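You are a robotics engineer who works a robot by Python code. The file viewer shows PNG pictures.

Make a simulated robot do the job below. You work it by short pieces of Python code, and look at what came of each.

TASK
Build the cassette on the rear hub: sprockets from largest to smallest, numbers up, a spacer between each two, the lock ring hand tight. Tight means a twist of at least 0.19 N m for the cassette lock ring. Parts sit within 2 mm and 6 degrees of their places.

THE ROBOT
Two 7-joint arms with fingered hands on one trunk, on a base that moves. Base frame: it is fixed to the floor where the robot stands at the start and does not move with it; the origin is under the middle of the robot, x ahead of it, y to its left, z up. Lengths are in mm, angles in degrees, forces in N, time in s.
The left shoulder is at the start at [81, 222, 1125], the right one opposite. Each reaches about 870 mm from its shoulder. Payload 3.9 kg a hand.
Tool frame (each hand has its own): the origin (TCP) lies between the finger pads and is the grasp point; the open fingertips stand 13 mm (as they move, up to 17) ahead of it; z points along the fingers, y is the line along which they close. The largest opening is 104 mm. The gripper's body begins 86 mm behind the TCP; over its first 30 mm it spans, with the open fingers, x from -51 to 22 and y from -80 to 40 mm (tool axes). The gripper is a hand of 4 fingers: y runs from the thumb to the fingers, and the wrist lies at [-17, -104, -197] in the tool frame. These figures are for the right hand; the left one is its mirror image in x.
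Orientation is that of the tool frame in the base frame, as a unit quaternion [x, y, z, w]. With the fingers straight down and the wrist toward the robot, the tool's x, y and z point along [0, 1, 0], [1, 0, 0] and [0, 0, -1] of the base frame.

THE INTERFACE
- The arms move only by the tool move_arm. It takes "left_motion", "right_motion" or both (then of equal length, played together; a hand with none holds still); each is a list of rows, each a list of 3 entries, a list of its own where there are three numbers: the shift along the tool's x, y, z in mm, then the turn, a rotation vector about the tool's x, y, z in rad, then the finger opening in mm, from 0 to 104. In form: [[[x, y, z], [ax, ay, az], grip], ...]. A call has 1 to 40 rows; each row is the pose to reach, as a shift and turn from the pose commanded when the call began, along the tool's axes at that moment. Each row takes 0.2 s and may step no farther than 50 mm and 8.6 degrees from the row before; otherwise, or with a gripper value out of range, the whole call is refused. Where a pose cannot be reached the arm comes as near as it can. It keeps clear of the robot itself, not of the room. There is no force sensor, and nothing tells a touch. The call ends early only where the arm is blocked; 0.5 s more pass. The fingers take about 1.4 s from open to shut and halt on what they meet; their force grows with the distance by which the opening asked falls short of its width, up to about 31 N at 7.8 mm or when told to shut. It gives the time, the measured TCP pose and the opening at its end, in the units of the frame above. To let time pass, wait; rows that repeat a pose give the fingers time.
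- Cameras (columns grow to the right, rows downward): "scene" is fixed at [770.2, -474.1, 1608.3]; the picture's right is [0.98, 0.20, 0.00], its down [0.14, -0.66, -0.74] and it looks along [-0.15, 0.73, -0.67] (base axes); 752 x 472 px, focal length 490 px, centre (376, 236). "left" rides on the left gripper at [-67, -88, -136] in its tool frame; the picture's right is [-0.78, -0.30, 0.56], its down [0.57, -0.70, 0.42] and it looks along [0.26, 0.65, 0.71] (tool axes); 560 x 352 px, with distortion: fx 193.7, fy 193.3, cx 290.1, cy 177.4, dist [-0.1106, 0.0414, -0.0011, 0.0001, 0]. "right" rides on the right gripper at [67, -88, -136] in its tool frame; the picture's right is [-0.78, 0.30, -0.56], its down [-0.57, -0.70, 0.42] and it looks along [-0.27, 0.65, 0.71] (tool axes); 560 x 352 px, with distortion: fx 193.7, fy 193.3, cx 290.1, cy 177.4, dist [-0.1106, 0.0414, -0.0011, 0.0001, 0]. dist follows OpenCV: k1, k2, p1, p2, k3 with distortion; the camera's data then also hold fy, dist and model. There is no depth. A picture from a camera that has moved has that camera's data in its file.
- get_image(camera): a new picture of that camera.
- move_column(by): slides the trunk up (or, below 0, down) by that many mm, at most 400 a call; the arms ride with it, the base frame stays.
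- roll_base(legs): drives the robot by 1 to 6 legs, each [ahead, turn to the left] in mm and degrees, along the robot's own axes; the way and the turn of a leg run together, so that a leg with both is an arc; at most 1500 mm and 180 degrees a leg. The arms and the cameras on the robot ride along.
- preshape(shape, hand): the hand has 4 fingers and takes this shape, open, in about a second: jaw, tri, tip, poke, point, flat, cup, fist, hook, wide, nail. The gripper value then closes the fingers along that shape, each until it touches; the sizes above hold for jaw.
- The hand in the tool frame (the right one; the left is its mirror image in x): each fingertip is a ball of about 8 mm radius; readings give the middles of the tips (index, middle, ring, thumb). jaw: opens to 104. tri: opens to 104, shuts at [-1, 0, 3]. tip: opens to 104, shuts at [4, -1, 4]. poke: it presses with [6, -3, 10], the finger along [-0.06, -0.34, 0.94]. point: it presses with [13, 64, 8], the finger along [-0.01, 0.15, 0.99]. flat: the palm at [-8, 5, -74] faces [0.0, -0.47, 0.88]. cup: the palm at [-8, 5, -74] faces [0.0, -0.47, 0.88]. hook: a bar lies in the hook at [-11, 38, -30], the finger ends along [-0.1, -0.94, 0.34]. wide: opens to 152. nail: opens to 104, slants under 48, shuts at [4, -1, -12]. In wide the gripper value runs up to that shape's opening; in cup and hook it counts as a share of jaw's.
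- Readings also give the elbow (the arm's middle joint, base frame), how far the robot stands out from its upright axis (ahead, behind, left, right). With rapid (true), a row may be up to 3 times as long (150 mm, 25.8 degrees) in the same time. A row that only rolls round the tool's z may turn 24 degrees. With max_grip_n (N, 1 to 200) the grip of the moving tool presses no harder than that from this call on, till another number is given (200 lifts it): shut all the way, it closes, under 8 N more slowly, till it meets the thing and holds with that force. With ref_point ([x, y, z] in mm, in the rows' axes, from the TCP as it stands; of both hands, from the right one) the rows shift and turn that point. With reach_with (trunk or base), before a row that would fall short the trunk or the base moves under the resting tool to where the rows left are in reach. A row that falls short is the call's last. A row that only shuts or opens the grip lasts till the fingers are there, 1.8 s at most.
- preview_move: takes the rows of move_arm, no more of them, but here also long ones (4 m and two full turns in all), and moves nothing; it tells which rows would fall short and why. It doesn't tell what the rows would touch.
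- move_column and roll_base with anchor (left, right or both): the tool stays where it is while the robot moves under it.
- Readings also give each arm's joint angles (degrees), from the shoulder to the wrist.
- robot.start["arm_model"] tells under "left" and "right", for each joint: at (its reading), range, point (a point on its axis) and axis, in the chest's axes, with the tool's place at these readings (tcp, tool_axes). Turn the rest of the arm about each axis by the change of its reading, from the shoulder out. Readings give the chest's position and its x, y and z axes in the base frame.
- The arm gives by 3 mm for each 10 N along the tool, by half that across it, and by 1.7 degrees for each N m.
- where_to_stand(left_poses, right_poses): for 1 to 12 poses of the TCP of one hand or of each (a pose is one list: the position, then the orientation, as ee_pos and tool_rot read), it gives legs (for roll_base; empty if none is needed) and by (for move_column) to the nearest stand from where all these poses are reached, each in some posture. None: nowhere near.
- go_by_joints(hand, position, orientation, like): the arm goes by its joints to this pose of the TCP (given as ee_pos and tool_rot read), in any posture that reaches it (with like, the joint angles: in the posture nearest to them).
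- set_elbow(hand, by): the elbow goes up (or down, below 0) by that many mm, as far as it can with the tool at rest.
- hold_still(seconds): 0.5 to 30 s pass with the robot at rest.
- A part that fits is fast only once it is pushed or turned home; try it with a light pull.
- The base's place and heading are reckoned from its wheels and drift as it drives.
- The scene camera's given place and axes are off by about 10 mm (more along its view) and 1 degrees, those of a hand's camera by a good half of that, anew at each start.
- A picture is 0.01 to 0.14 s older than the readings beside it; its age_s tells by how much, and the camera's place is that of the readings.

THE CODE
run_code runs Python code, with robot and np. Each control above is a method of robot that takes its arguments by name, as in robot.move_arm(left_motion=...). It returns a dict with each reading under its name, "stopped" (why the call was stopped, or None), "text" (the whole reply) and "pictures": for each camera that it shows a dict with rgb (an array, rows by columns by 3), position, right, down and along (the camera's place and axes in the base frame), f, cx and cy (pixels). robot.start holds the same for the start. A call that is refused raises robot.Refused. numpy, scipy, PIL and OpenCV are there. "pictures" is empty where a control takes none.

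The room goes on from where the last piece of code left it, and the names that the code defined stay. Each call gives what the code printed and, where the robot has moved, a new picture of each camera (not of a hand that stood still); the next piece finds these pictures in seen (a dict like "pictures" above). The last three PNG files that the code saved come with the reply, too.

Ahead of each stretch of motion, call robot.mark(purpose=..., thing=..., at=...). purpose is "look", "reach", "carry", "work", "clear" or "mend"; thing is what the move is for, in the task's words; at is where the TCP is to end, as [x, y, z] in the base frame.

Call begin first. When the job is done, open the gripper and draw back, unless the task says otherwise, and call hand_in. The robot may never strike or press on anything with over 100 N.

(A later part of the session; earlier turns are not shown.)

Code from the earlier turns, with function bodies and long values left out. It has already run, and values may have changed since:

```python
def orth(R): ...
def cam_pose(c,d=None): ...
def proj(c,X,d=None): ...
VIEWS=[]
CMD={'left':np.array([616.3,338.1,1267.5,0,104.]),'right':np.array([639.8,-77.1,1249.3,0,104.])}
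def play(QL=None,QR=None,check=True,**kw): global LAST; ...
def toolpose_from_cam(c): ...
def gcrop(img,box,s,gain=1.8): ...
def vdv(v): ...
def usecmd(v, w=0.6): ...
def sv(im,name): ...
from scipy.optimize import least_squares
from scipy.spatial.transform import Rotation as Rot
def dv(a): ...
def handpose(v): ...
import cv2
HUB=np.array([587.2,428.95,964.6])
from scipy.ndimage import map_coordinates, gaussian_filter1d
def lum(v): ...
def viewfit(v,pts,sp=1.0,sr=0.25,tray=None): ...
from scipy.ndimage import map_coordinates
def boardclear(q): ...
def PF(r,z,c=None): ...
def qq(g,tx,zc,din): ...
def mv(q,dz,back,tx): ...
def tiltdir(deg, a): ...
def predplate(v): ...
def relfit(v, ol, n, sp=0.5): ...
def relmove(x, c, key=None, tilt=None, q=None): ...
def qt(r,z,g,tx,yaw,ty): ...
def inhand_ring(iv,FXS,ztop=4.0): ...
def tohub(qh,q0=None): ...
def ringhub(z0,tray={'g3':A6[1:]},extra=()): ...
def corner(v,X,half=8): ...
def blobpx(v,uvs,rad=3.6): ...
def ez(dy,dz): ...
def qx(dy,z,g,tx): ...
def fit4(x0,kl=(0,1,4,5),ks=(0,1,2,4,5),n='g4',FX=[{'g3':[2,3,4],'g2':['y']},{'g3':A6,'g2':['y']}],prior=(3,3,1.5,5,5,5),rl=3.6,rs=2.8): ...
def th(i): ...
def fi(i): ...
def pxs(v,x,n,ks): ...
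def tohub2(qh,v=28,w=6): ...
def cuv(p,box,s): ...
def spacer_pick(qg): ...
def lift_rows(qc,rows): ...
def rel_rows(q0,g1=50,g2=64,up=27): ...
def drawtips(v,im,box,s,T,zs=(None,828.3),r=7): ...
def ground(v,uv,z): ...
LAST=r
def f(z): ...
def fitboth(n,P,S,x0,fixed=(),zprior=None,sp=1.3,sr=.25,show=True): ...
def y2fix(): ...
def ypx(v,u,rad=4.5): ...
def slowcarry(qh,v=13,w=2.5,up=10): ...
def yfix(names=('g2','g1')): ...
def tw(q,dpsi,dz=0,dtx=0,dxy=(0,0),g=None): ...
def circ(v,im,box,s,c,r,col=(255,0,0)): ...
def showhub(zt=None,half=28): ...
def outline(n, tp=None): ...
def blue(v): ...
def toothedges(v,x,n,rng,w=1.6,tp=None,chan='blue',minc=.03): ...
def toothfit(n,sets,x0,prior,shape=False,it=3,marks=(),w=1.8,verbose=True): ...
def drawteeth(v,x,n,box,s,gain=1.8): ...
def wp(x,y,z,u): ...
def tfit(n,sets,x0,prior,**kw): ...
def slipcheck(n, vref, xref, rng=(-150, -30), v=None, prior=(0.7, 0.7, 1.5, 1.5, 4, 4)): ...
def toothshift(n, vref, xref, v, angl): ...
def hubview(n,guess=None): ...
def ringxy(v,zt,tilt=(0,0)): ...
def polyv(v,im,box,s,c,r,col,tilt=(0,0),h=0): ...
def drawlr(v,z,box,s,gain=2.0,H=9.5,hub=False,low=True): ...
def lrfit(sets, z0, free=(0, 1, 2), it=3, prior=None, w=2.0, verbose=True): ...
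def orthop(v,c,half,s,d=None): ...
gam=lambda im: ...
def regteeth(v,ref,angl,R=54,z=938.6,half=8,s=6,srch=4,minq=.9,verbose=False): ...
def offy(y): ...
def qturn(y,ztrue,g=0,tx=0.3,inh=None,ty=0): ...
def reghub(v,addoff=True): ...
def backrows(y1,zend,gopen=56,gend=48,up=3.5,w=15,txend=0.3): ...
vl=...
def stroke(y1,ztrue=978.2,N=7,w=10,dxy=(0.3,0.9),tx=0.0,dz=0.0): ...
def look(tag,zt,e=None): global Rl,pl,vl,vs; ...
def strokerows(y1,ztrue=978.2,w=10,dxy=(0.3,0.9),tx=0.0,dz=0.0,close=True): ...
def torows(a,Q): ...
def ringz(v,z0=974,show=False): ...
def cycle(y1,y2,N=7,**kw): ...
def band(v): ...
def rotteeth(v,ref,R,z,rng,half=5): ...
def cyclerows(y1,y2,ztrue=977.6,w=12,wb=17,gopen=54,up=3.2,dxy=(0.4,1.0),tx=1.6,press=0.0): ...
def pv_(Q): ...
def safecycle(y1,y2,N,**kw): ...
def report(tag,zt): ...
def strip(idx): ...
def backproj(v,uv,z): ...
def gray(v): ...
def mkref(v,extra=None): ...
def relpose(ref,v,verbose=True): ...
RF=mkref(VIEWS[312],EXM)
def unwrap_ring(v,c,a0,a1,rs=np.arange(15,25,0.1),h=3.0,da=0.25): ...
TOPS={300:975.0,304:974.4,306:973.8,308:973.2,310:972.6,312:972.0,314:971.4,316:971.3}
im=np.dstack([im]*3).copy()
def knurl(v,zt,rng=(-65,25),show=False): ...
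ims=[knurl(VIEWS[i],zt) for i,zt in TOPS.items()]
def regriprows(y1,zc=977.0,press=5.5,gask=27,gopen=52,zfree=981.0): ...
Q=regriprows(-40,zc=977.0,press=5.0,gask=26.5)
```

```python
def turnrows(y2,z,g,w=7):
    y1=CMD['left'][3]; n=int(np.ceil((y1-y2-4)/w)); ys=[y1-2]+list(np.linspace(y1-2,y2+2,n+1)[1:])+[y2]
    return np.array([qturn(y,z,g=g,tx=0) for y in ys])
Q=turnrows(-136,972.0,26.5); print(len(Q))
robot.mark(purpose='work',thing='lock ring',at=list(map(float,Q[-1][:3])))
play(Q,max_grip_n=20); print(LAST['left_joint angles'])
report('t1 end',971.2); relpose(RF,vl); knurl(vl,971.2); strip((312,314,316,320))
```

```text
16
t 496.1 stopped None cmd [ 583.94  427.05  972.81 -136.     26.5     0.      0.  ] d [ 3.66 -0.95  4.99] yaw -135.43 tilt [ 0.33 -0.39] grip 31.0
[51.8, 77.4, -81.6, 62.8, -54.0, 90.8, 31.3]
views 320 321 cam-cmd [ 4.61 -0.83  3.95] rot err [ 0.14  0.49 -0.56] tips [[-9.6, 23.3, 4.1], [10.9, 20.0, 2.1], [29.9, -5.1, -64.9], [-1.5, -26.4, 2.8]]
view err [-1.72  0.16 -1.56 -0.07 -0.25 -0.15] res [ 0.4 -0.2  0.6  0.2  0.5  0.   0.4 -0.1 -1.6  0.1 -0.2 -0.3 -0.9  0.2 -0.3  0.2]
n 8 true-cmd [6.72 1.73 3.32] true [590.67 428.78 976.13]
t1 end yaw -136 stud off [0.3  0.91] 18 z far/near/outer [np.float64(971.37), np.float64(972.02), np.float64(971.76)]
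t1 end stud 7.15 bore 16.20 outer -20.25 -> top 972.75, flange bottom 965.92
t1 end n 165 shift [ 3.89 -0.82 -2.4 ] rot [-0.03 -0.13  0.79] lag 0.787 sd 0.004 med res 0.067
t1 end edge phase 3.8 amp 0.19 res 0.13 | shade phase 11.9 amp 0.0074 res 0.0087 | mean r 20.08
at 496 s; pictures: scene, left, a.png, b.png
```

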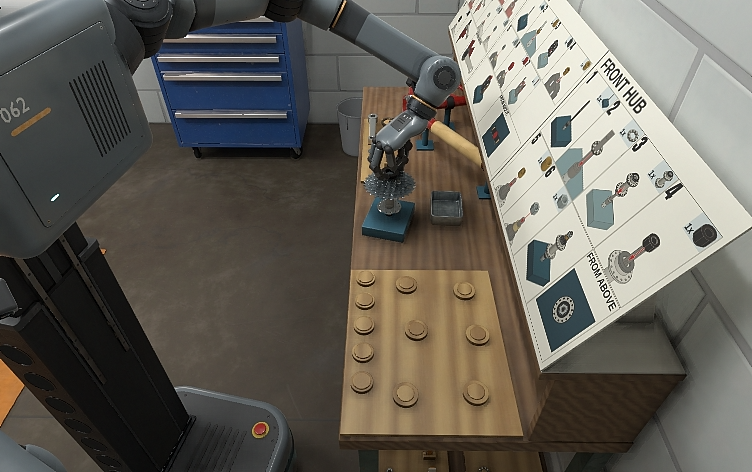

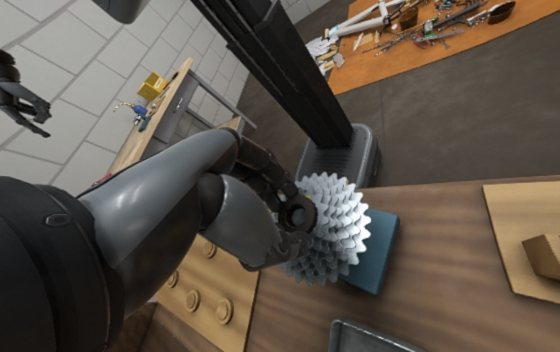

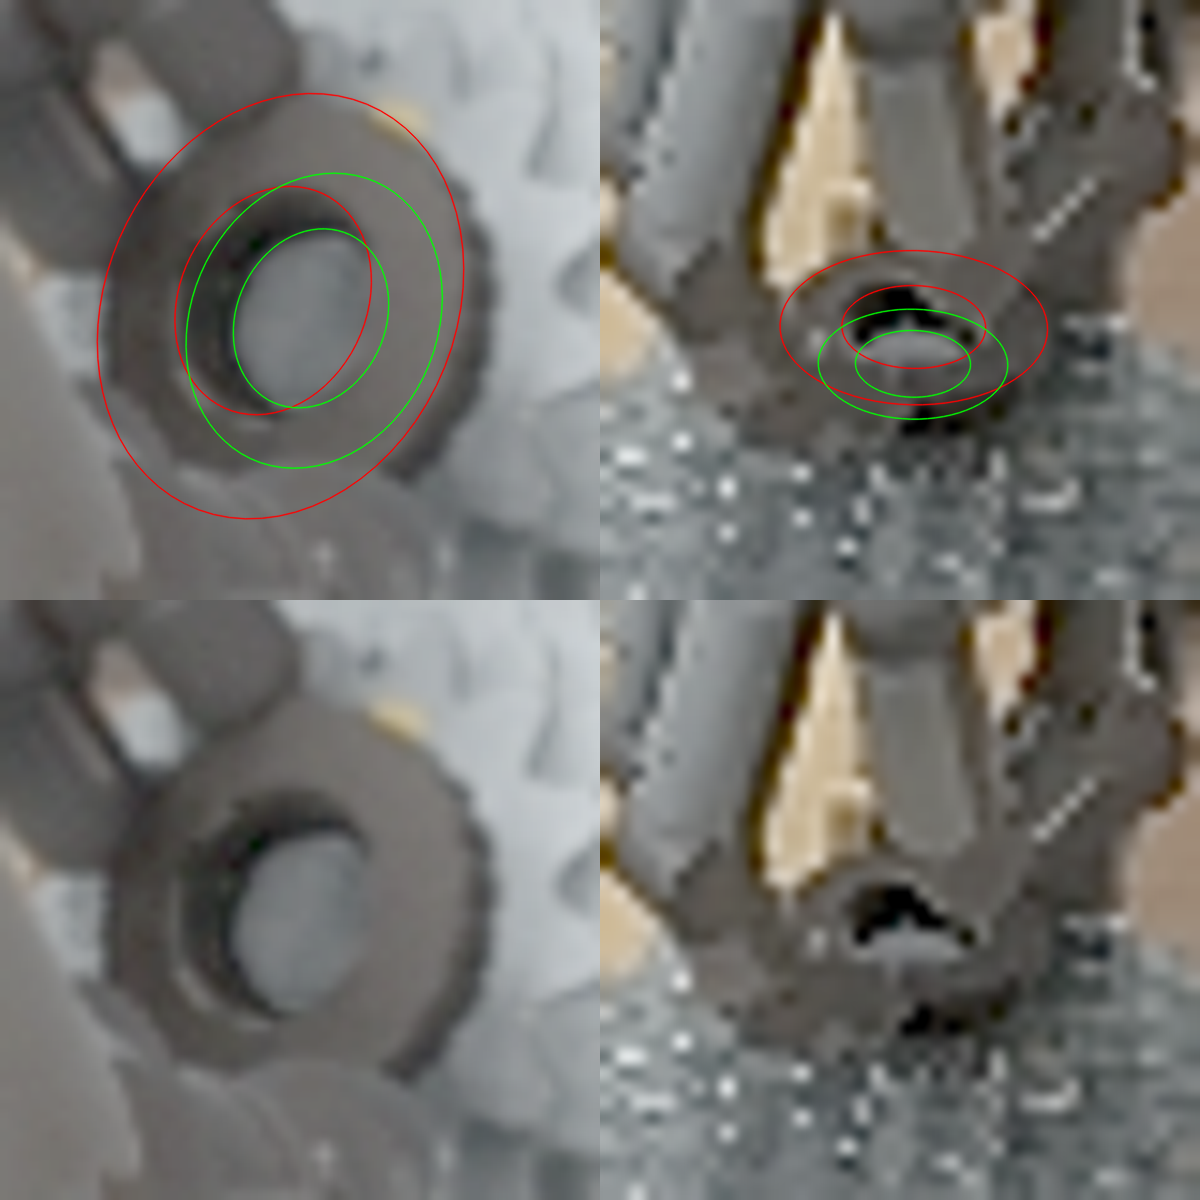

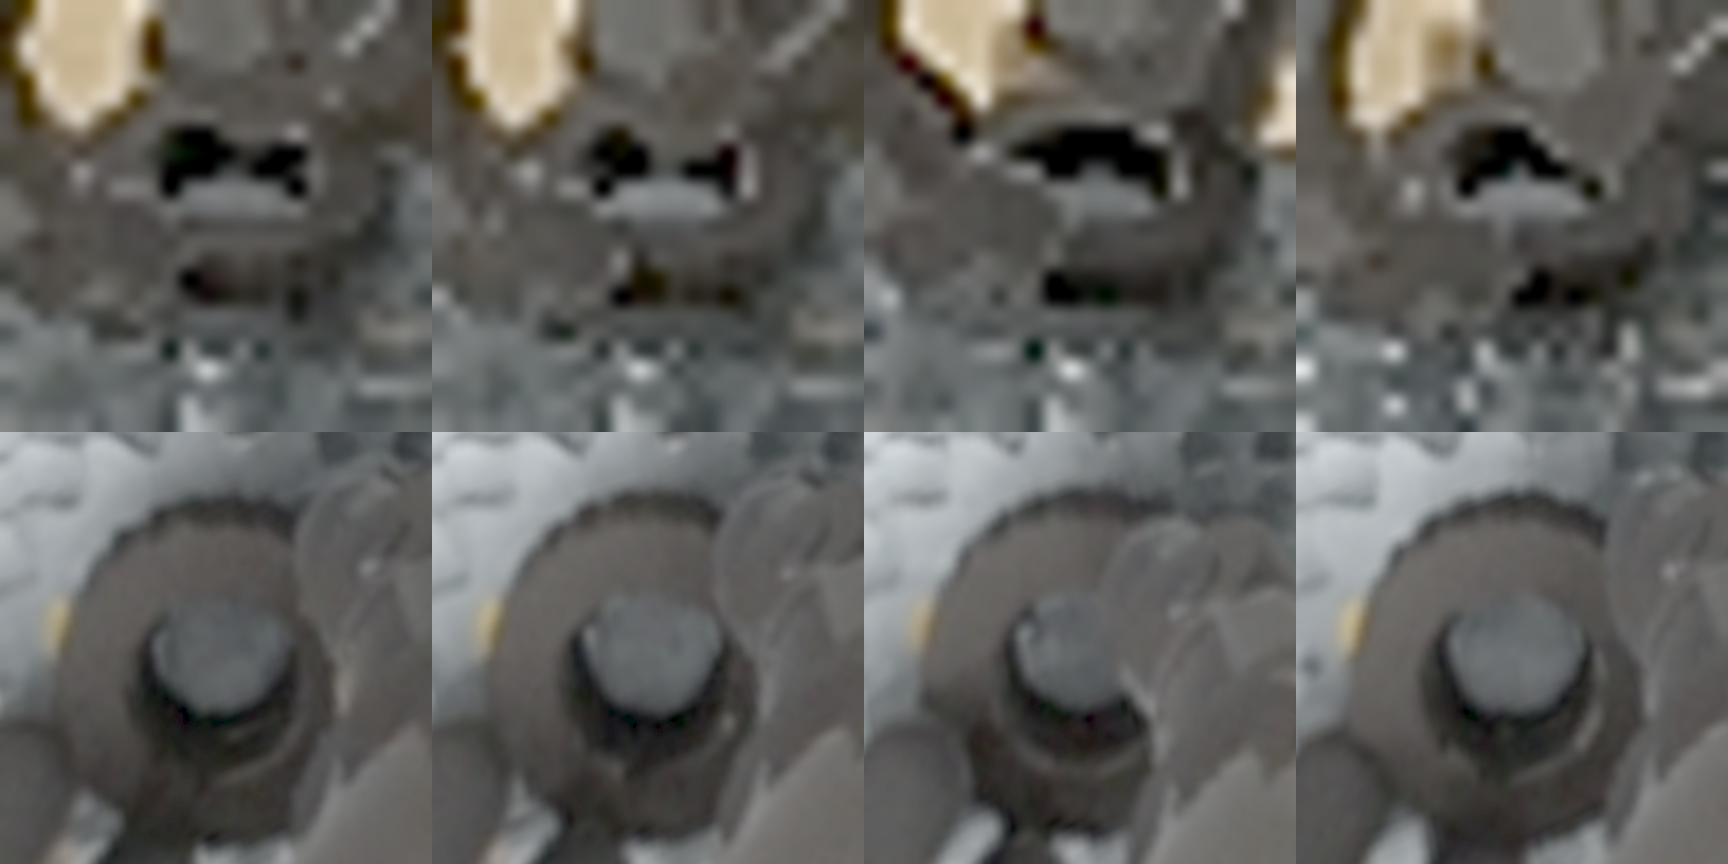

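```python
for i in (314,316,320):
    print(i,[rotteeth(VIEWS[i],VIEWS[312],R,z,np.arange(20,200,12)) for R,z in ((54,938.6),(48,944),(42,949),(38,954),(34,959),(28,964))])
ims=[np.array(gcrop(VIEWS[i]['c']['rgb'],(355,155,425,250),6,1.6)) for i in (313,317,319,321)]
sv(np.hstack(ims),'a.png')
ims=[]
for i in (300,312,320):
    v=VIEWS[i]; im=orthop(v,np.r_[HUB[:2]+[-10,20],955],48,6); im=(255*(im/255.)**(1/1.3)).astype('u1').copy()
    ims.append(im)
sv(np.hstack(ims),'b.png')
a=VIEWS[287]['c']['rgb'].astype(float); b=VIEWS[321]['c']['rgb'].astype(float)
print('stand diff',np.abs(a-b)[205:245,360:418].mean())
```

```text
314 [(15, array([-0.07, -0.04]), np.float64(-0.04)), (15, array([-0.15, -0.08]), np.float64(-0.12)), (14, array([-0.12,  0.01]), np.float64(-0.08)), (14, array([-0.15, -0.05]), np.float64(-0.18)), (14, array([-0.29, -0.  ]), np.float64(-0.33)), (13, array([-0.44, -0.08]), np.float64(-0.56))]
316 [(15, array([-0.07,  0.02]), np.float64(0.03)), (15, array([-0.1 ,  0.01]), np.float64(0.02)), (15, array([-0.12,  0.13]), np.float64(-0.06)), (13, array([-0.15,  0.1 ]), np.float64(-0.22)), (11, array([-0.47,  0.17]), np.float64(-0.91)), (10, array([-0.12,  0.01]), np.float64(-0.51))]
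320 [(15, array([-0.06, -0.12]), np.float64(-0.2)), (14, array([-0.21, -0.17]), np.float64(-0.42)), (10, array([-0.32, -0.17]), np.float64(-0.85)), (12, array([-0.19,  0.  ]), np.float64(-0.79)), (7, array([-0.13, -0.09]), np.float64(-0.87)), (6, array([ 0.28, -0.22]), np.float64(-0.09))]
stand diff 2.1846264367816093
at 496 s; pictures: a.png, b.png
```

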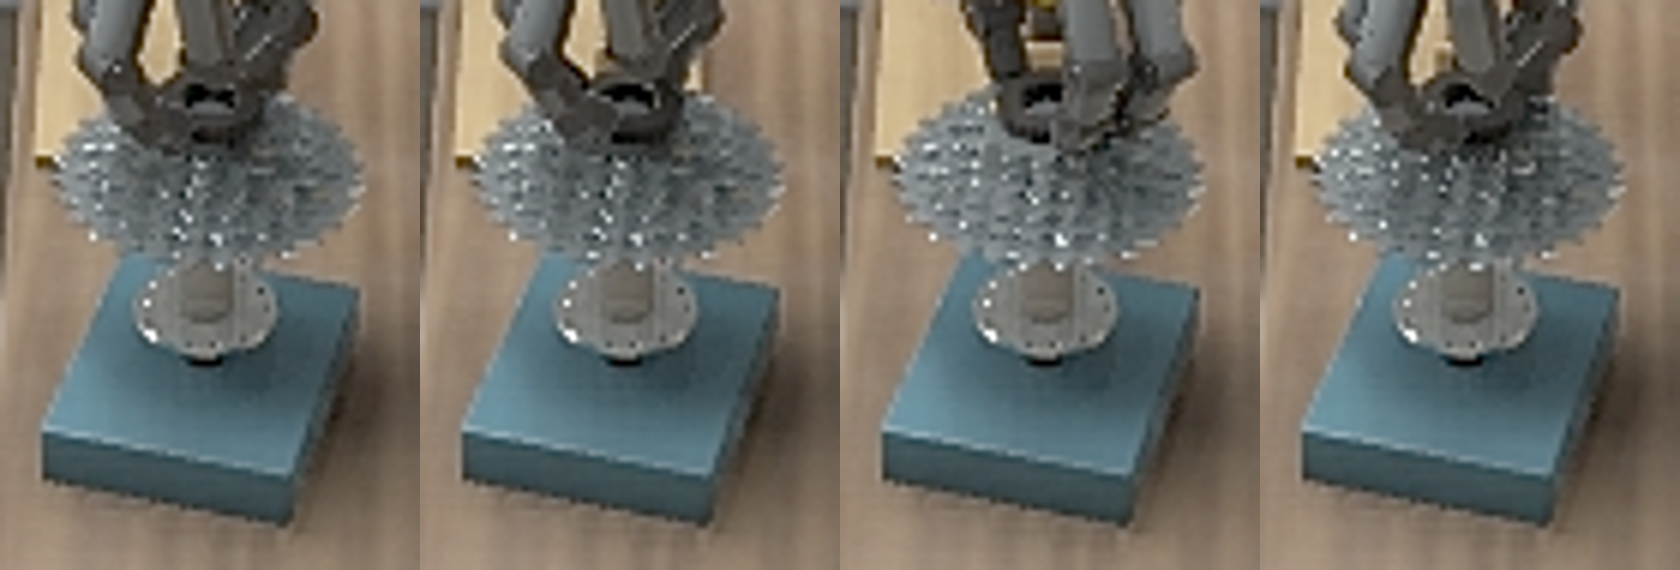

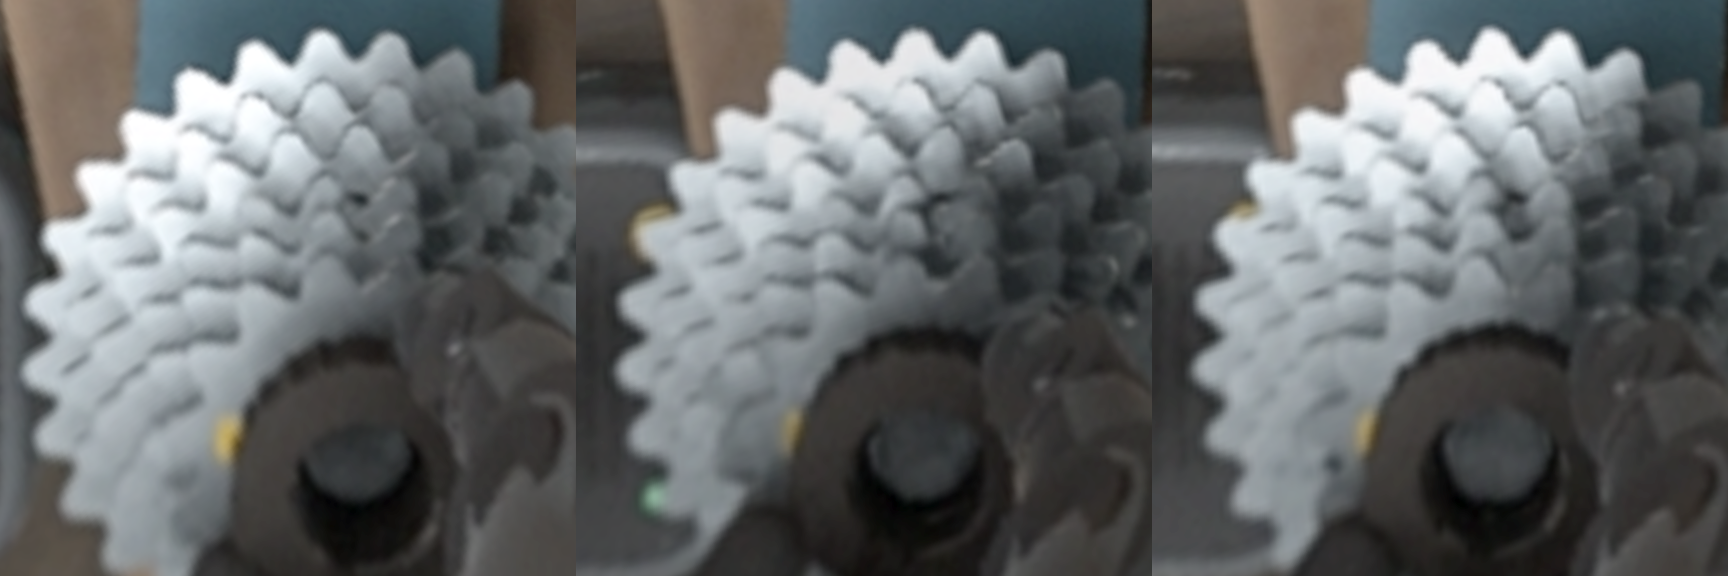

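```python
def letgo(z=979.5,g=48):
    y0=CMD['left'][3]; zc=CMD['left'][2]+offy(y0)[2]
    Q=np.array([qturn(y0,zc+(z-zc)*0.55,g=38,tx=0),qturn(y0,z,g=g,tx=0),qturn(y0,z,g=g,tx=0)]); play(Q)
robot.mark(purpose='work',thing='lock ring',at=[586.2,427.7,976.0])
letgo()
look('U1',971.3); U1=vl; ringz(vl,971.3); band(vl); knurl(vl,971.3); relpose(RF,vl)
def regrip2(y1,zc=976.3,press=4.6,gask=22,gopen=52,zfree=980.5):
    y0=CMD['left'][3]
    n=int(np.ceil((y1-y0-3-8-12)/15)); ys=[y0+3,y0+11]+list(np.linspace(y0+11,y1-12,n+1)[1:])+[y1-4]
    B=[qturn(y,zfree,g=gopen,tx=0) for y in ys]; B[-1][4]=48; B[-1][2]-=1.5
    C=[qturn(y1,zc,g=44,tx=0),qturn(y1,zc-0.2*press,g=38,tx=0),qturn(y1,zc-0.45*press,g=32,tx=0),qturn(y1,zc-0.75*press,g=(gask+32)/2,tx=0),qturn(y1,zc-press,g=gask,tx=0),qturn(y1,zc-press,g=gask,tx=0)]
    return np.array(B+C)
Q=regrip2(-68.5); print(pv_(Q))
play(Q,max_grip_n=200); print(LAST['left_fingertips'])
Q=turnrows(-136,971.7,22,w=6)
robot.mark(purpose='work',thing='lock ring',at=list(map(float,Q[-1][:3])))
play(Q)
report('t2 end',971.2); relpose(RF,vl); knurl(vl,971.2)
```

```text
t 497.2 stopped None cmd [ 583.94  427.05  980.31 -136.     48.      0.      0.  ] d [-0.64  1.45 -0.91] yaw -136.05 tilt [-0.13 -0.32] grip 46.7
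views 322 323 cam-cmd [-0.57  0.36 -0.31] rot err [-0.24  0.02 -0.11] tips [[-10.3, 31.1, 4.3], [11.7, 29.9, 2.4], [29.9, -6.4, -60.2], [-0.2, -34.3, 3.4]]
view err [ 0.45 -0.11  0.1  -0.07 -0.05 -0.14] res [ 0.4 -0.5 -0.  -0.2  0.3  0.2  0.4 -0.1  0.3 -0.2 -1.9  0.5  0.   0.1 -0.4  0.2  0.1  0. ]
n 9 true-cmd [ 3.18  3.44 -1.36] true [587.13 430.5  978.95]
U1 yaw -136 stud off [0.35 1.09] 18 z far/near/outer [np.float64(971.54), np.float64(971.93), np.float64(971.63)]
U1 stud 6.85 bore 15.85 outer -20.20 -> top 972.83, flange bottom 966.52
U1 edge phase 0.4 amp 0.11 res 0.19 | shade phase 11.7 amp 0.0065 res 0.0110 | mean r 20.28
U1 n 166 shift [0.17 0.91 0.57] rot [-0.04  0.28  0.19] lag 0.191 sd 0.003 med res 0.065
every row is in reach
t 500.1 stopped None cmd [585.76 427.4  971.97 -68.5   22.     0.     0.  ] d [ 0.74 -0.9   4.23] yaw -68.32 tilt [-0.11 -0.02] grip 27.7
[[-8.3, 21.4, 3.1], [11.0, 18.9, 2.9], [29.7, -6.9, -57.6], [0.7, -27.7, 2.8]]
t 503.2 stopped None cmd [ 583.94  427.05  972.51 -136.     22.      0.      0.  ] d [ 6.56 -6.55  4.89] yaw -135.28 tilt [ 0.55 -0.48] grip 26.1
views 324 325 cam-cmd [ 6.11 -4.33  6.29] rot err [ 0.16  0.62 -0.59] tips [[-9.0, 23.5, 3.1], [11.1, 14.0, 1.6], [30.4, -5.1, -65.5], [-2.2, -25.9, 2.2]]
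view err [-4.34  1.8   0.22 -0.13 -0.2   0.  ] res [ 0.4 -0.1  0.   0.3  0.2 -0.3 -1.3  0.2]
n 4 true-cmd [ 9.58 -3.02  3.23] true [593.52 424.04 975.73]
t2 end yaw -136 stud off [0.06 1.27] 18 z far/near/outer [np.float64(971.25), np.float64(971.95), np.float64(971.92)]
t2 end stud 6.85 bore 15.10 outer -20.55 -> top 972.13, flange bottom 965.98
t2 end n 150 shift [ 7.13 -5.28 -1.94] rot [-0.19 -0.42  0.89] lag 0.887 sd 0.004 med res 0.096
t2 end edge phase 6.1 amp 0.25 res 0.10 | shade phase 14.7 amp 0.0101 res 0.0103 | mean r 20.35
at 503 s; pictures: scene, left, a.png
```

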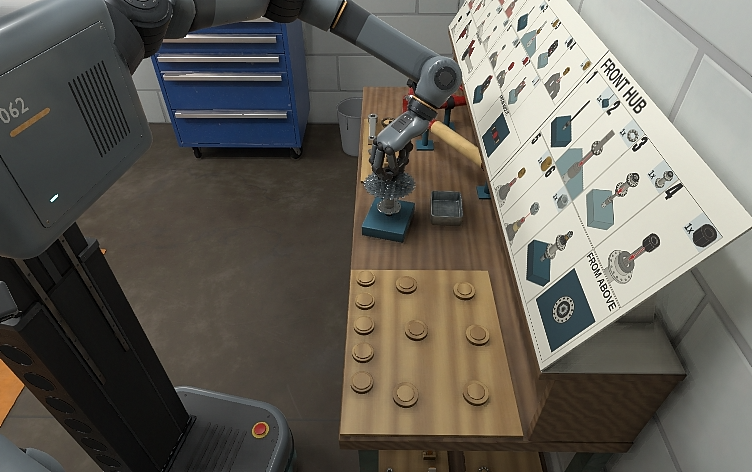

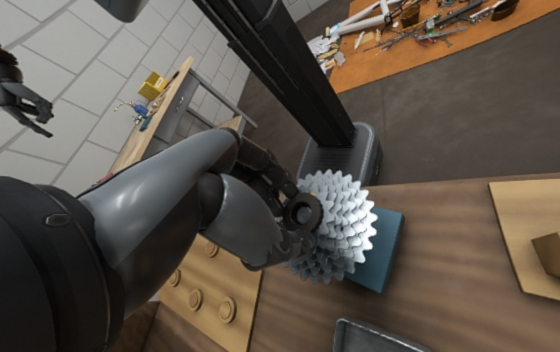

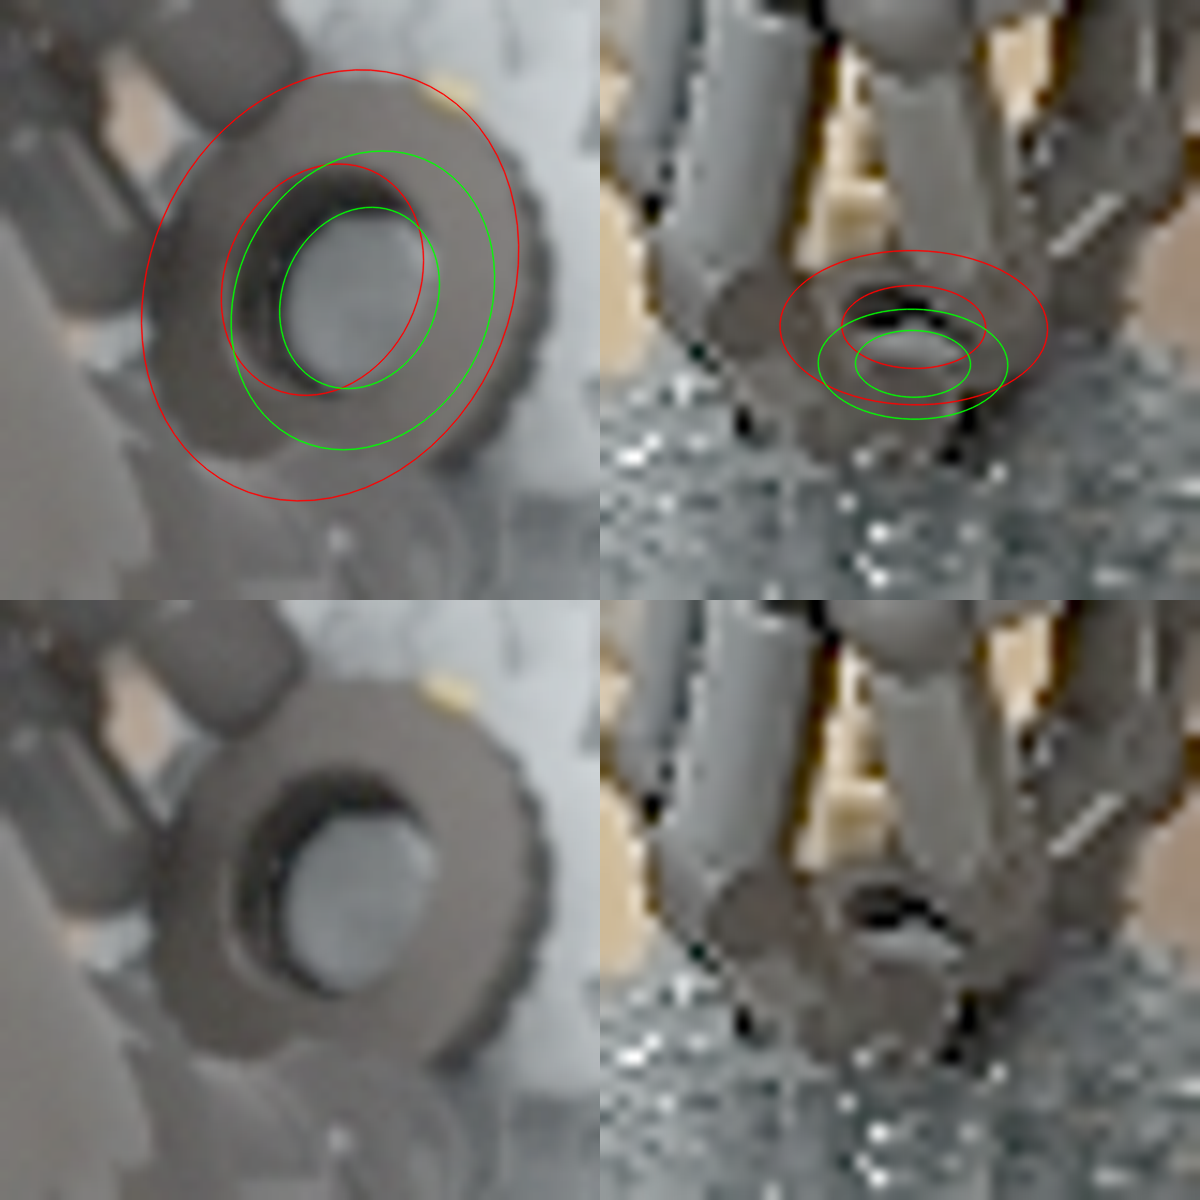

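```python
a=qturn(-136,975.0,g=34,tx=0); a[:2]+=[4.5,-4]
b=qturn(-136,978.0,g=46,tx=0); b[:2]+=[2.5,-2.2]
c=qturn(-136,979.5,g=52,tx=0)
robot.mark(purpose='clear',thing='lock ring',at=list(map(float,c[:3])))
play(np.array([a,b,c,c]))
sv(look('U2',971.3),'a.png'); U2=vl; ringz(vl,971.3); band(vl); knurl(vl,971.3); x=relpose(RF,vl)
def setd(v,ref):
    # put the view's camera where the background tracking says it is
    x=relpose(ref,v,False); v0=ref['v']; p0,R0=cam_pose(v0['c'],v0['d']); tcp,_=handpose(v0); Rw=Rot.from_rotvec(np.radians(x[3:])).as_matrix()
    p1=tcp+x[:3]+Rw@(p0-tcp); R1=Rw@R0
    def f(d):
        p,R=cam_pose(v['c'],d); return np.r_[p-p1,100*Rot.from_matrix(orth(R).T@orth(R1)).as_rotvec()]
    v['d']=least_squares(f,v['d']).x
for i in (304,306,308,310,314,316,320,322,324,326): setd(VIEWS[i],RF)
ims=[]
for i in (314,316,320,322,324,326):
    im=orthop(VIEWS[i],np.r_[HUB[:2],968],30,10); ims.append((255*np.clip(im/140.,0,1)**(1/1.6)).astype('u1'))
sv(np.vstack([np.hstack(ims[:3]),np.hstack(ims[3:])]),'b.png')
for i in (304,306,308,310,312,314,316,320,322,324,326): knurl(VIEWS[i],971.4,rng=(-50,25))
```

```text
t 504.5 stopped None cmd [ 583.94  427.05  980.31 -136.     52.      0.      0.  ] d [ 0.16 -0.95 -1.51] yaw -135.90 tilt [ 0.02 -0.26] grip 52.4
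views 326 327 cam-cmd [ 0.   -0.68 -0.07] rot err [-0.09  0.   -0.18] tips [[-9.6, 34.3, 4.2], [11.1, 34.7, 3.6], [30.5, -5.8, -57.0], [-0.1, -35.9, 3.6]]
view err [ 0.66 -0.32  0.56 -0.09 -0.03 -0.17] res [ 0.2 -0.6  0.2 -0.3  0.4 -0.3  0.4 -0.2 -1.4  0.6  0.1  0.3 -0.3  0.3  0.   0.3]
n 8 true-cmd [ 3.12  2.66 -1.84] true [587.06 429.72 978.47]
U2 yaw -136 stud off [0.4  0.89] 18 z far/near/outer [np.float64(971.25), np.float64(971.78), np.float64(971.34)]
U2 stud 7.30 bore 15.35 outer -20.25 -> top 971.85, flange bottom 965.71
U2 edge phase 3.6 amp 0.14 res 0.18 | shade phase 14.2 amp 0.0088 res 0.0114 | mean r 20.24
U2 n 166 shift [0.06 0.2  0.24] rot [0.15 0.17 0.32] lag 0.323 sd 0.003 med res 0.066
s2 end edge phase 15.0 amp 0.03 res 0.32 | shade phase 8.5 amp 0.0031 res 0.0091 | mean r 19.10
s3 end edge phase 2.0 amp 0.31 res 0.31 | shade phase 9.7 amp 0.0078 res 0.0090 | mean r 19.20
s4 end edge phase 0.1 amp 0.23 res 0.31 | shade phase 8.4 amp 0.0083 res 0.0083 | mean r 19.74
s5 end edge phase 7.9 amp 0.13 res 0.27 | shade phase 1.2 amp 0.0111 res 0.0128 | mean r 19.78
s6 end edge phase 9.8 amp 0.16 res 0.28 | shade phase 15.0 amp 0.0069 res 0.0063 | mean r 20.07
s7 end edge phase 10.0 amp 0.08 res 0.17 | shade phase 14.8 amp 0.0116 res 0.0111 | mean r 20.41
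s8 end edge phase 2.6 amp 0.24 res 0.24 | shade phase 10.1 amp 0.0096 res 0.0070 | mean r 20.62
t1 end edge phase 3.4 amp 0.16 res 0.14 | shade phase 9.9 amp 0.0088 res 0.0061 | mean r 20.37
U1 edge phase 14.4 amp 0.14 res 0.18 | shade phase 9.9 amp 0.0089 res 0.0072 | mean r 20.56
t2 end edge phase 5.3 amp 0.26 res 0.09 | shade phase 12.4 amp 0.0093 res 0.0071 | mean r 20.41
U2 edge phase 3.4 amp 0.15 res 0.20 | shade phase 13.0 amp 0.0109 res 0.0088 | mean r 20.52
at 504 s; pictures: scene, left, a.png, b.png
```

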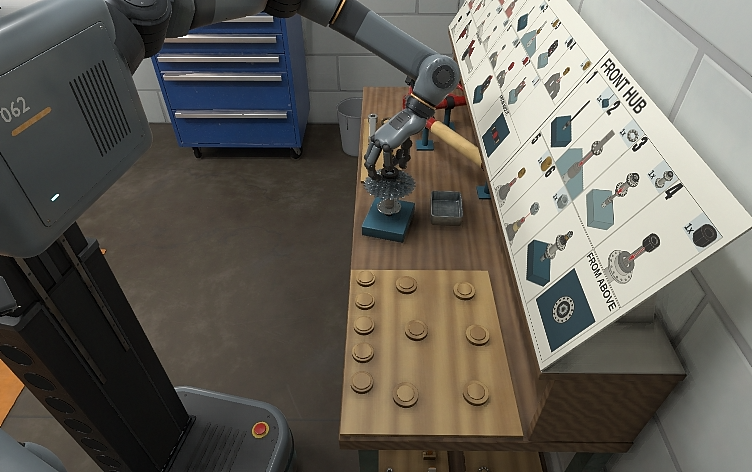

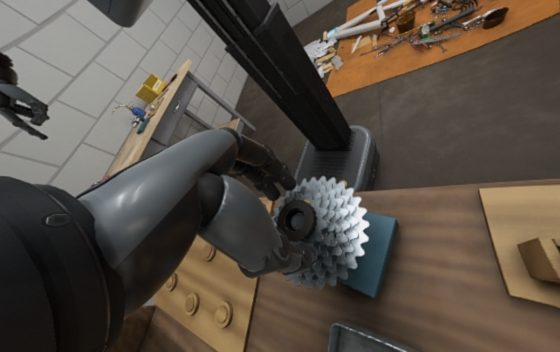

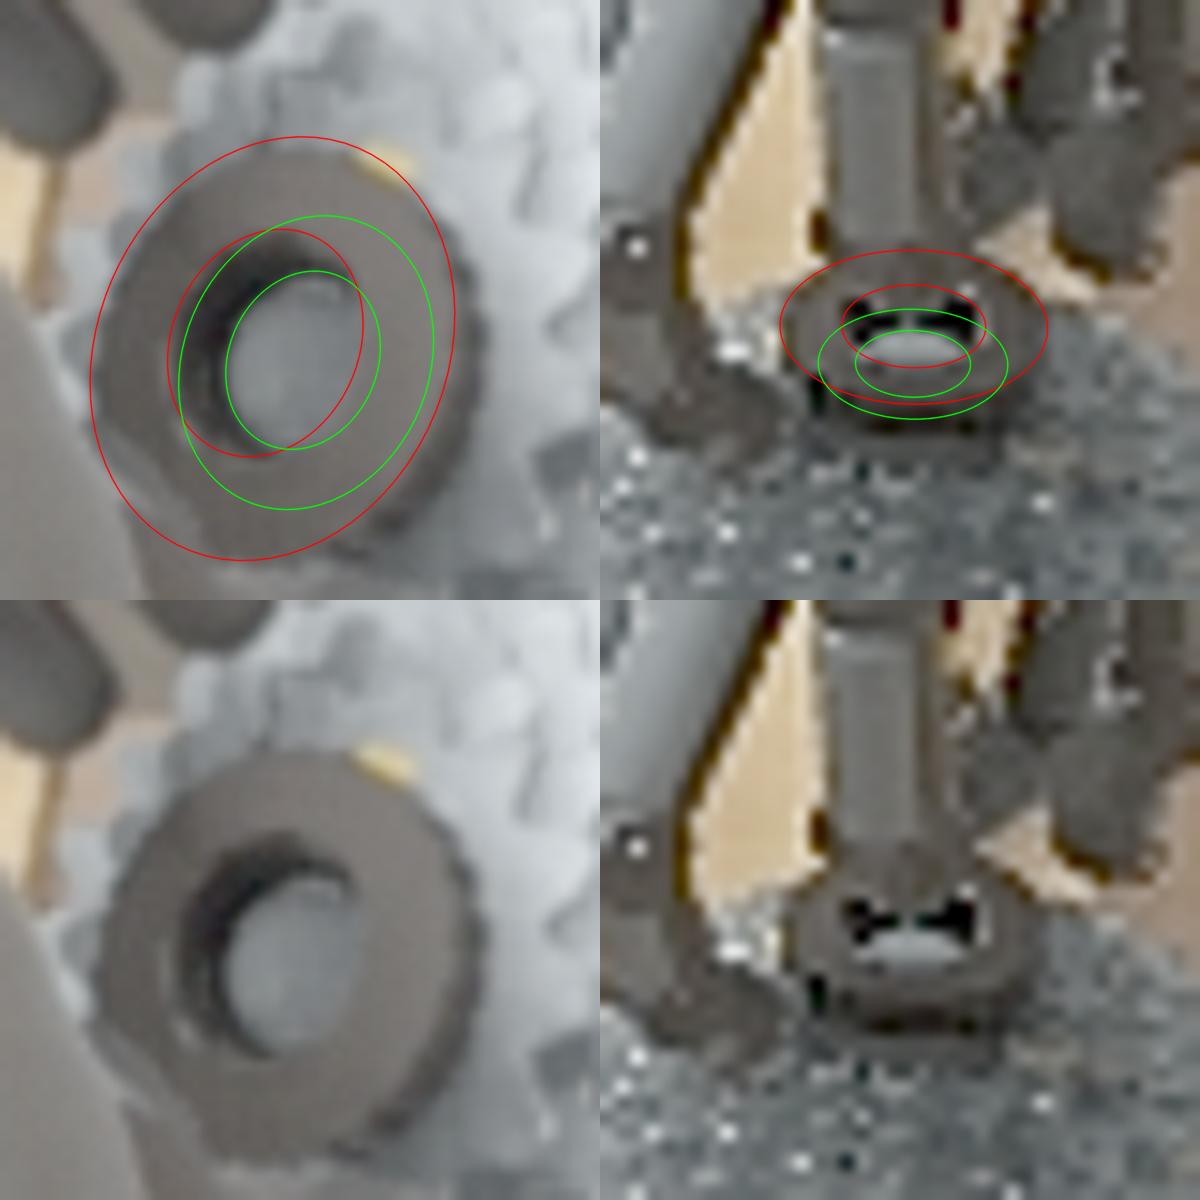

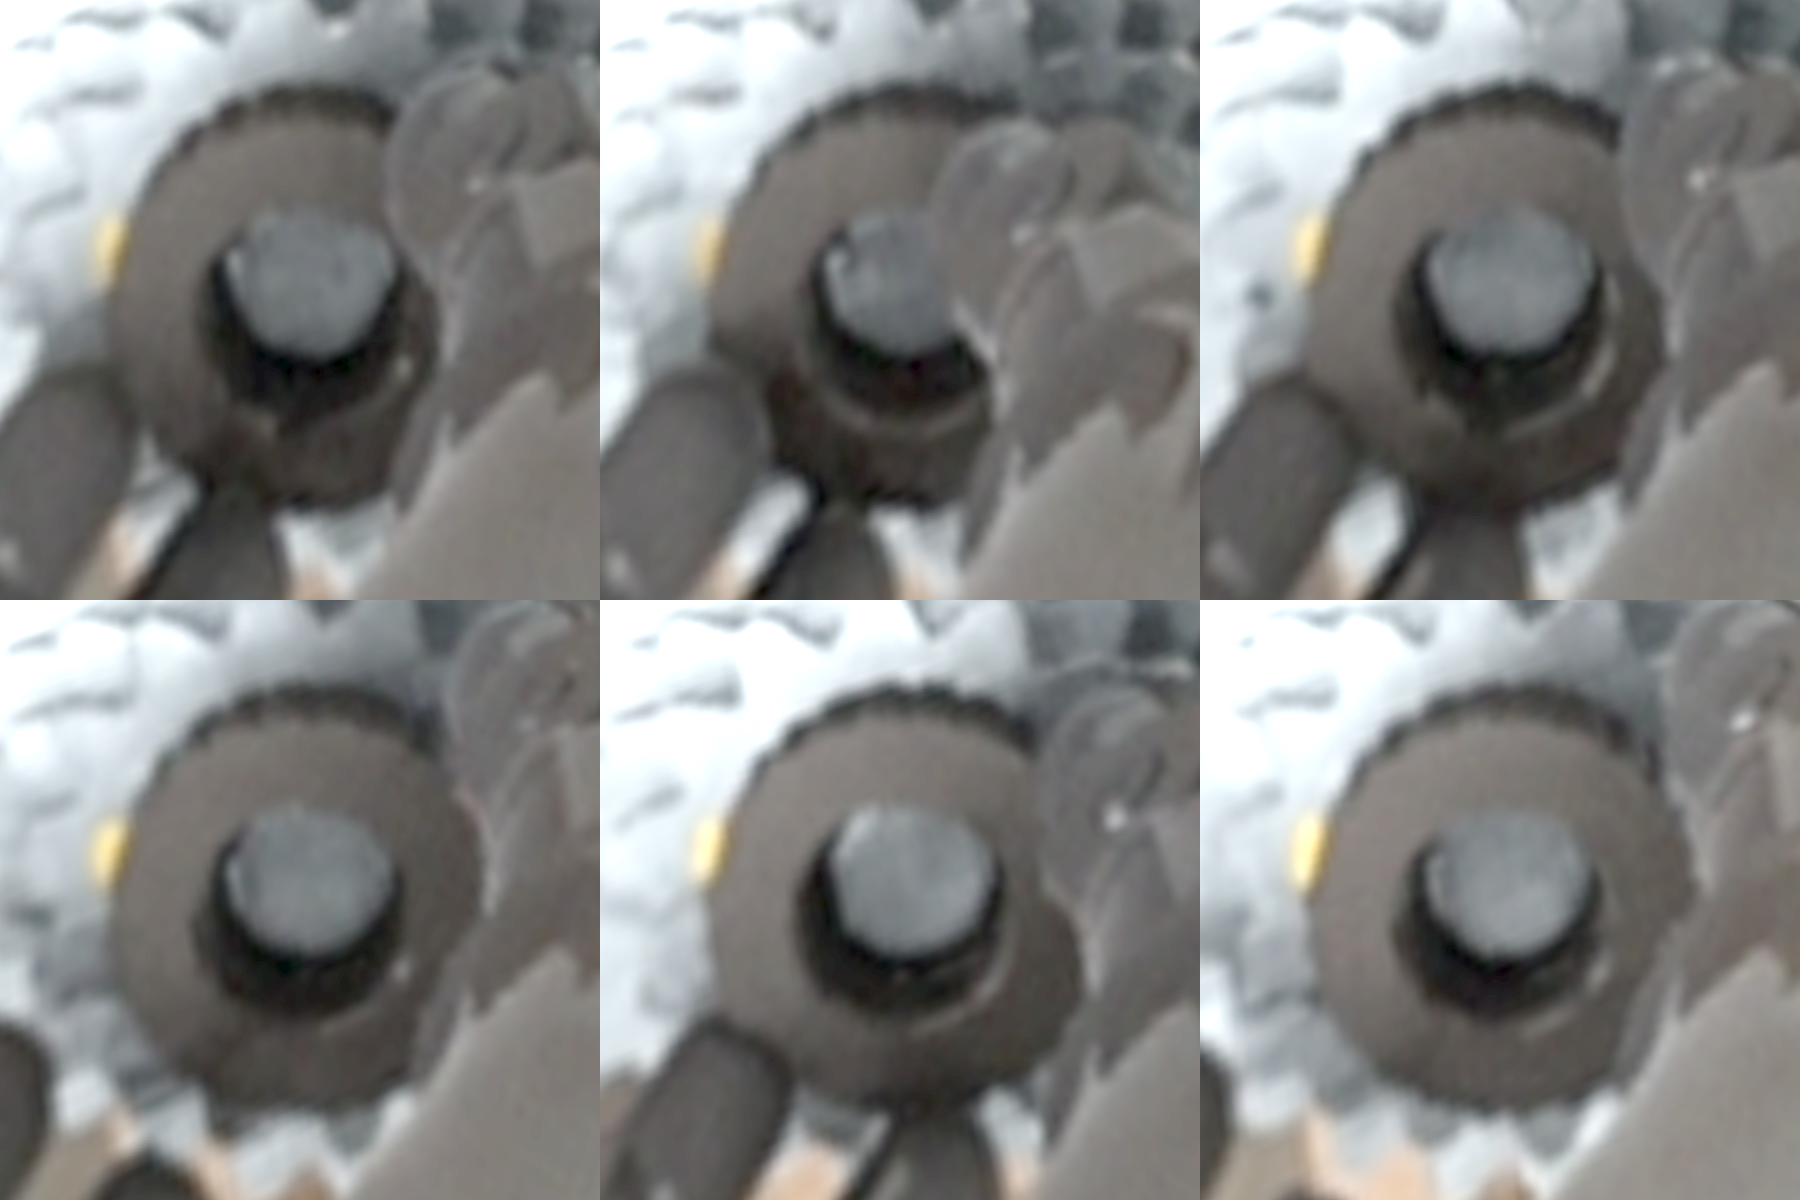

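```python
v=VIEWS[318]; v.pop('d',None); usecmd(v,0.0); v['e0']=(np.array(v['r']['left_ee_pos'])-toolpose_from_cam(v['c'])[0])/2+np.array([0.3,1.2,-0.3])
pts=regteeth(v,VIEWS[242],np.arange(-260,-60,11),srch=5,minq=.85)+regteeth(v,VIEWS[286],np.arange(-260,-60,11),srch=5,minq=.85); viewfit(v,pts,sp=1.3,sr=.2); print(len(pts),handpose(v)[0])
ims=[]
for i in (286,298,318,326):
    w=VIEWS[i]; im=orthop(w,np.r_[HUB[:2]+[-14,0],964.5],16,14); im=(255*np.clip(im/200.,0,1)**(1/1.5)).astype('u1').copy()
    for r_ in (8.5,20,22): cv2.circle(im,(int((16+14)*14),16*14),int(r_*14),(255,0,0),1,cv2.LINE_AA)
    ims.append(im)
sv(np.hstack(ims),'a.png')
import matplotlib; matplotlib.use('Agg'); import matplotlib.pyplot as plt
fig,axs=plt.subplots(2,1,figsize=(12,9))
for i,a0 in ((286,177.8),(318,173.5),(298,176.5)):
    w=VIEWS[i]; rs=np.arange(-24,30,.05); P=np.r_[HUB[:2],964.5]+np.outer(rs,dv(a0)); uv=proj(w['c'],P,w['d']); I=w['c']['rgb'].astype(float)
    ch=[map_coordinates(I[...,k],[uv[:,1],uv[:,0]],order=3) for k in range(3)]
    axs[0].plot(rs,(ch[0]+ch[1])/2,label=str(i)); axs[1].plot(rs,(ch[0]+ch[1])/2-ch[2],label=str(i))
    print(i,'cam',np.array(w['c']['position'])-HUB)
for a_ in axs: a_.grid(); a_.legend(); a_.set_xticks(range(-24,31,2))
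fig.savefig('/tmp/b.png')
```

```text
view err [ 0.19  0.33  1.01 -0.01  0.03  0.2 ] res [ 2.   1.2  1.4  1.4  1.6  0.9  0.7  0.2  0.8 -0.4  0.2 -0.3  0.7  0.3  0.8 -0.1  0.3 -0.1 -1.2  0.4 -1.6 -0.8 -1.2 -0.3 -0.5 -0.3 -0.2 -1.5 -0.3 -1.4 -2.1 -0.3 -2.1  1.3]
17 [585.95 429.24 975.76]
Traceback (most recent call last):
  File "code344", line 9, in <module>
    import matplotlib; matplotlib.use('Agg'); import matplotlib.pyplot as plt
    ^^^^^^^^^^^^^^^^^
ModuleNotFoundError: No module named 'matplotlib'
at 504 s; pictures: a.png
```

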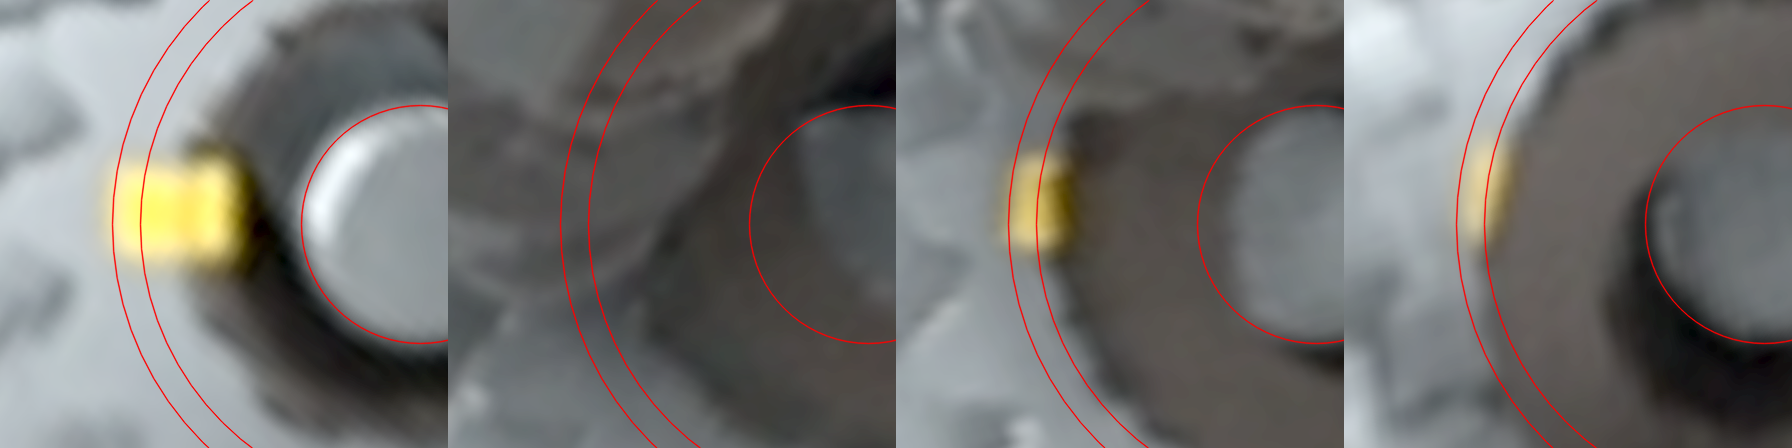

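```python
y1=-109
B=[qturn(y,979.5,g=50,tx=0) for y in (-133,-125,-116,-111)]; B[-1][4]=46; B[-1][2]-=1
C=[qturn(y1,977.2,g=42,tx=0),qturn(y1,976.6,g=37,tx=0),qturn(y1,975.6,g=32,tx=0),qturn(y1,974.5,g=28.9,tx=0),qturn(y1,973.8,g=25.8,tx=0),qturn(y1,973.8,g=25.8,tx=0)]
T=[qturn(y,973.8,g=25.8,tx=0) for y in (-111,-115,-120,-125,-130,-134,-136)]
Q=np.array(B+C+T)
robot.mark(purpose='work',thing='lock ring',at=list(map(float,Q[-1][:3])))
play(Q,max_grip_n=20); print(LAST['left_fingertips'])
sv(look('t3 end',971.3),'a.png'); x=relpose(RF,vl); setd(vl,RF); knurl(vl,971.4,rng=(-50,25)); ringz(vl,971.3); print('hand z',handpose(vl)[0])
```

```text
t 509.0 stopped None cmd [ 583.94  427.05  974.61 -136.     25.8     0.      0.  ] d [ 3.76 -2.25  3.29] yaw -135.79 tilt [ 0.32 -0.13] grip 29.9
[[-9.1, 23.2, 3.2], [11.5, 20.0, 1.5], [30.0, -4.4, -63.3], [-0.6, -26.5, 3.2]]
views 328 329 cam-cmd [ 3.33 -1.55  3.26] rot err [ 0.05  0.2  -0.38] tips [[-9.1, 23.2, 3.2], [11.5, 20.0, 1.5], [30.0, -4.4, -63.3], [-0.6, -26.5, 3.2]]
view err [-1.6   0.73 -0.6  -0.11 -0.2  -0.09] res [ 0.1 -0.3  0.5  0.4  0.7 -0.2  0.2 -0.1 -0.5  0.2 -0.9  0.1  0.  -0.2 -0.5  0.2 -0.3  0.2]
n 9 true-cmd [6.76 0.93 1.74] true [590.7  427.99 976.35]
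t3 end n 166 shift [ 3.77 -1.59 -2.01] rot [ 0.04 -0.09  0.53] lag 0.525 sd 0.004 med res 0.077
t3 end edge phase 4.4 amp 0.15 res 0.10 | shade phase 12.7 amp 0.0109 res 0.0085 | mean r 20.39
t3 end yaw -136 stud off [0.61 0.9 ] 18 z far/near/outer [np.float64(970.74), np.float64(973.02), np.float64(971.48)]
hand z [590.73 427.9  976.08]
at 509 s; pictures: scene, left, a.png
```

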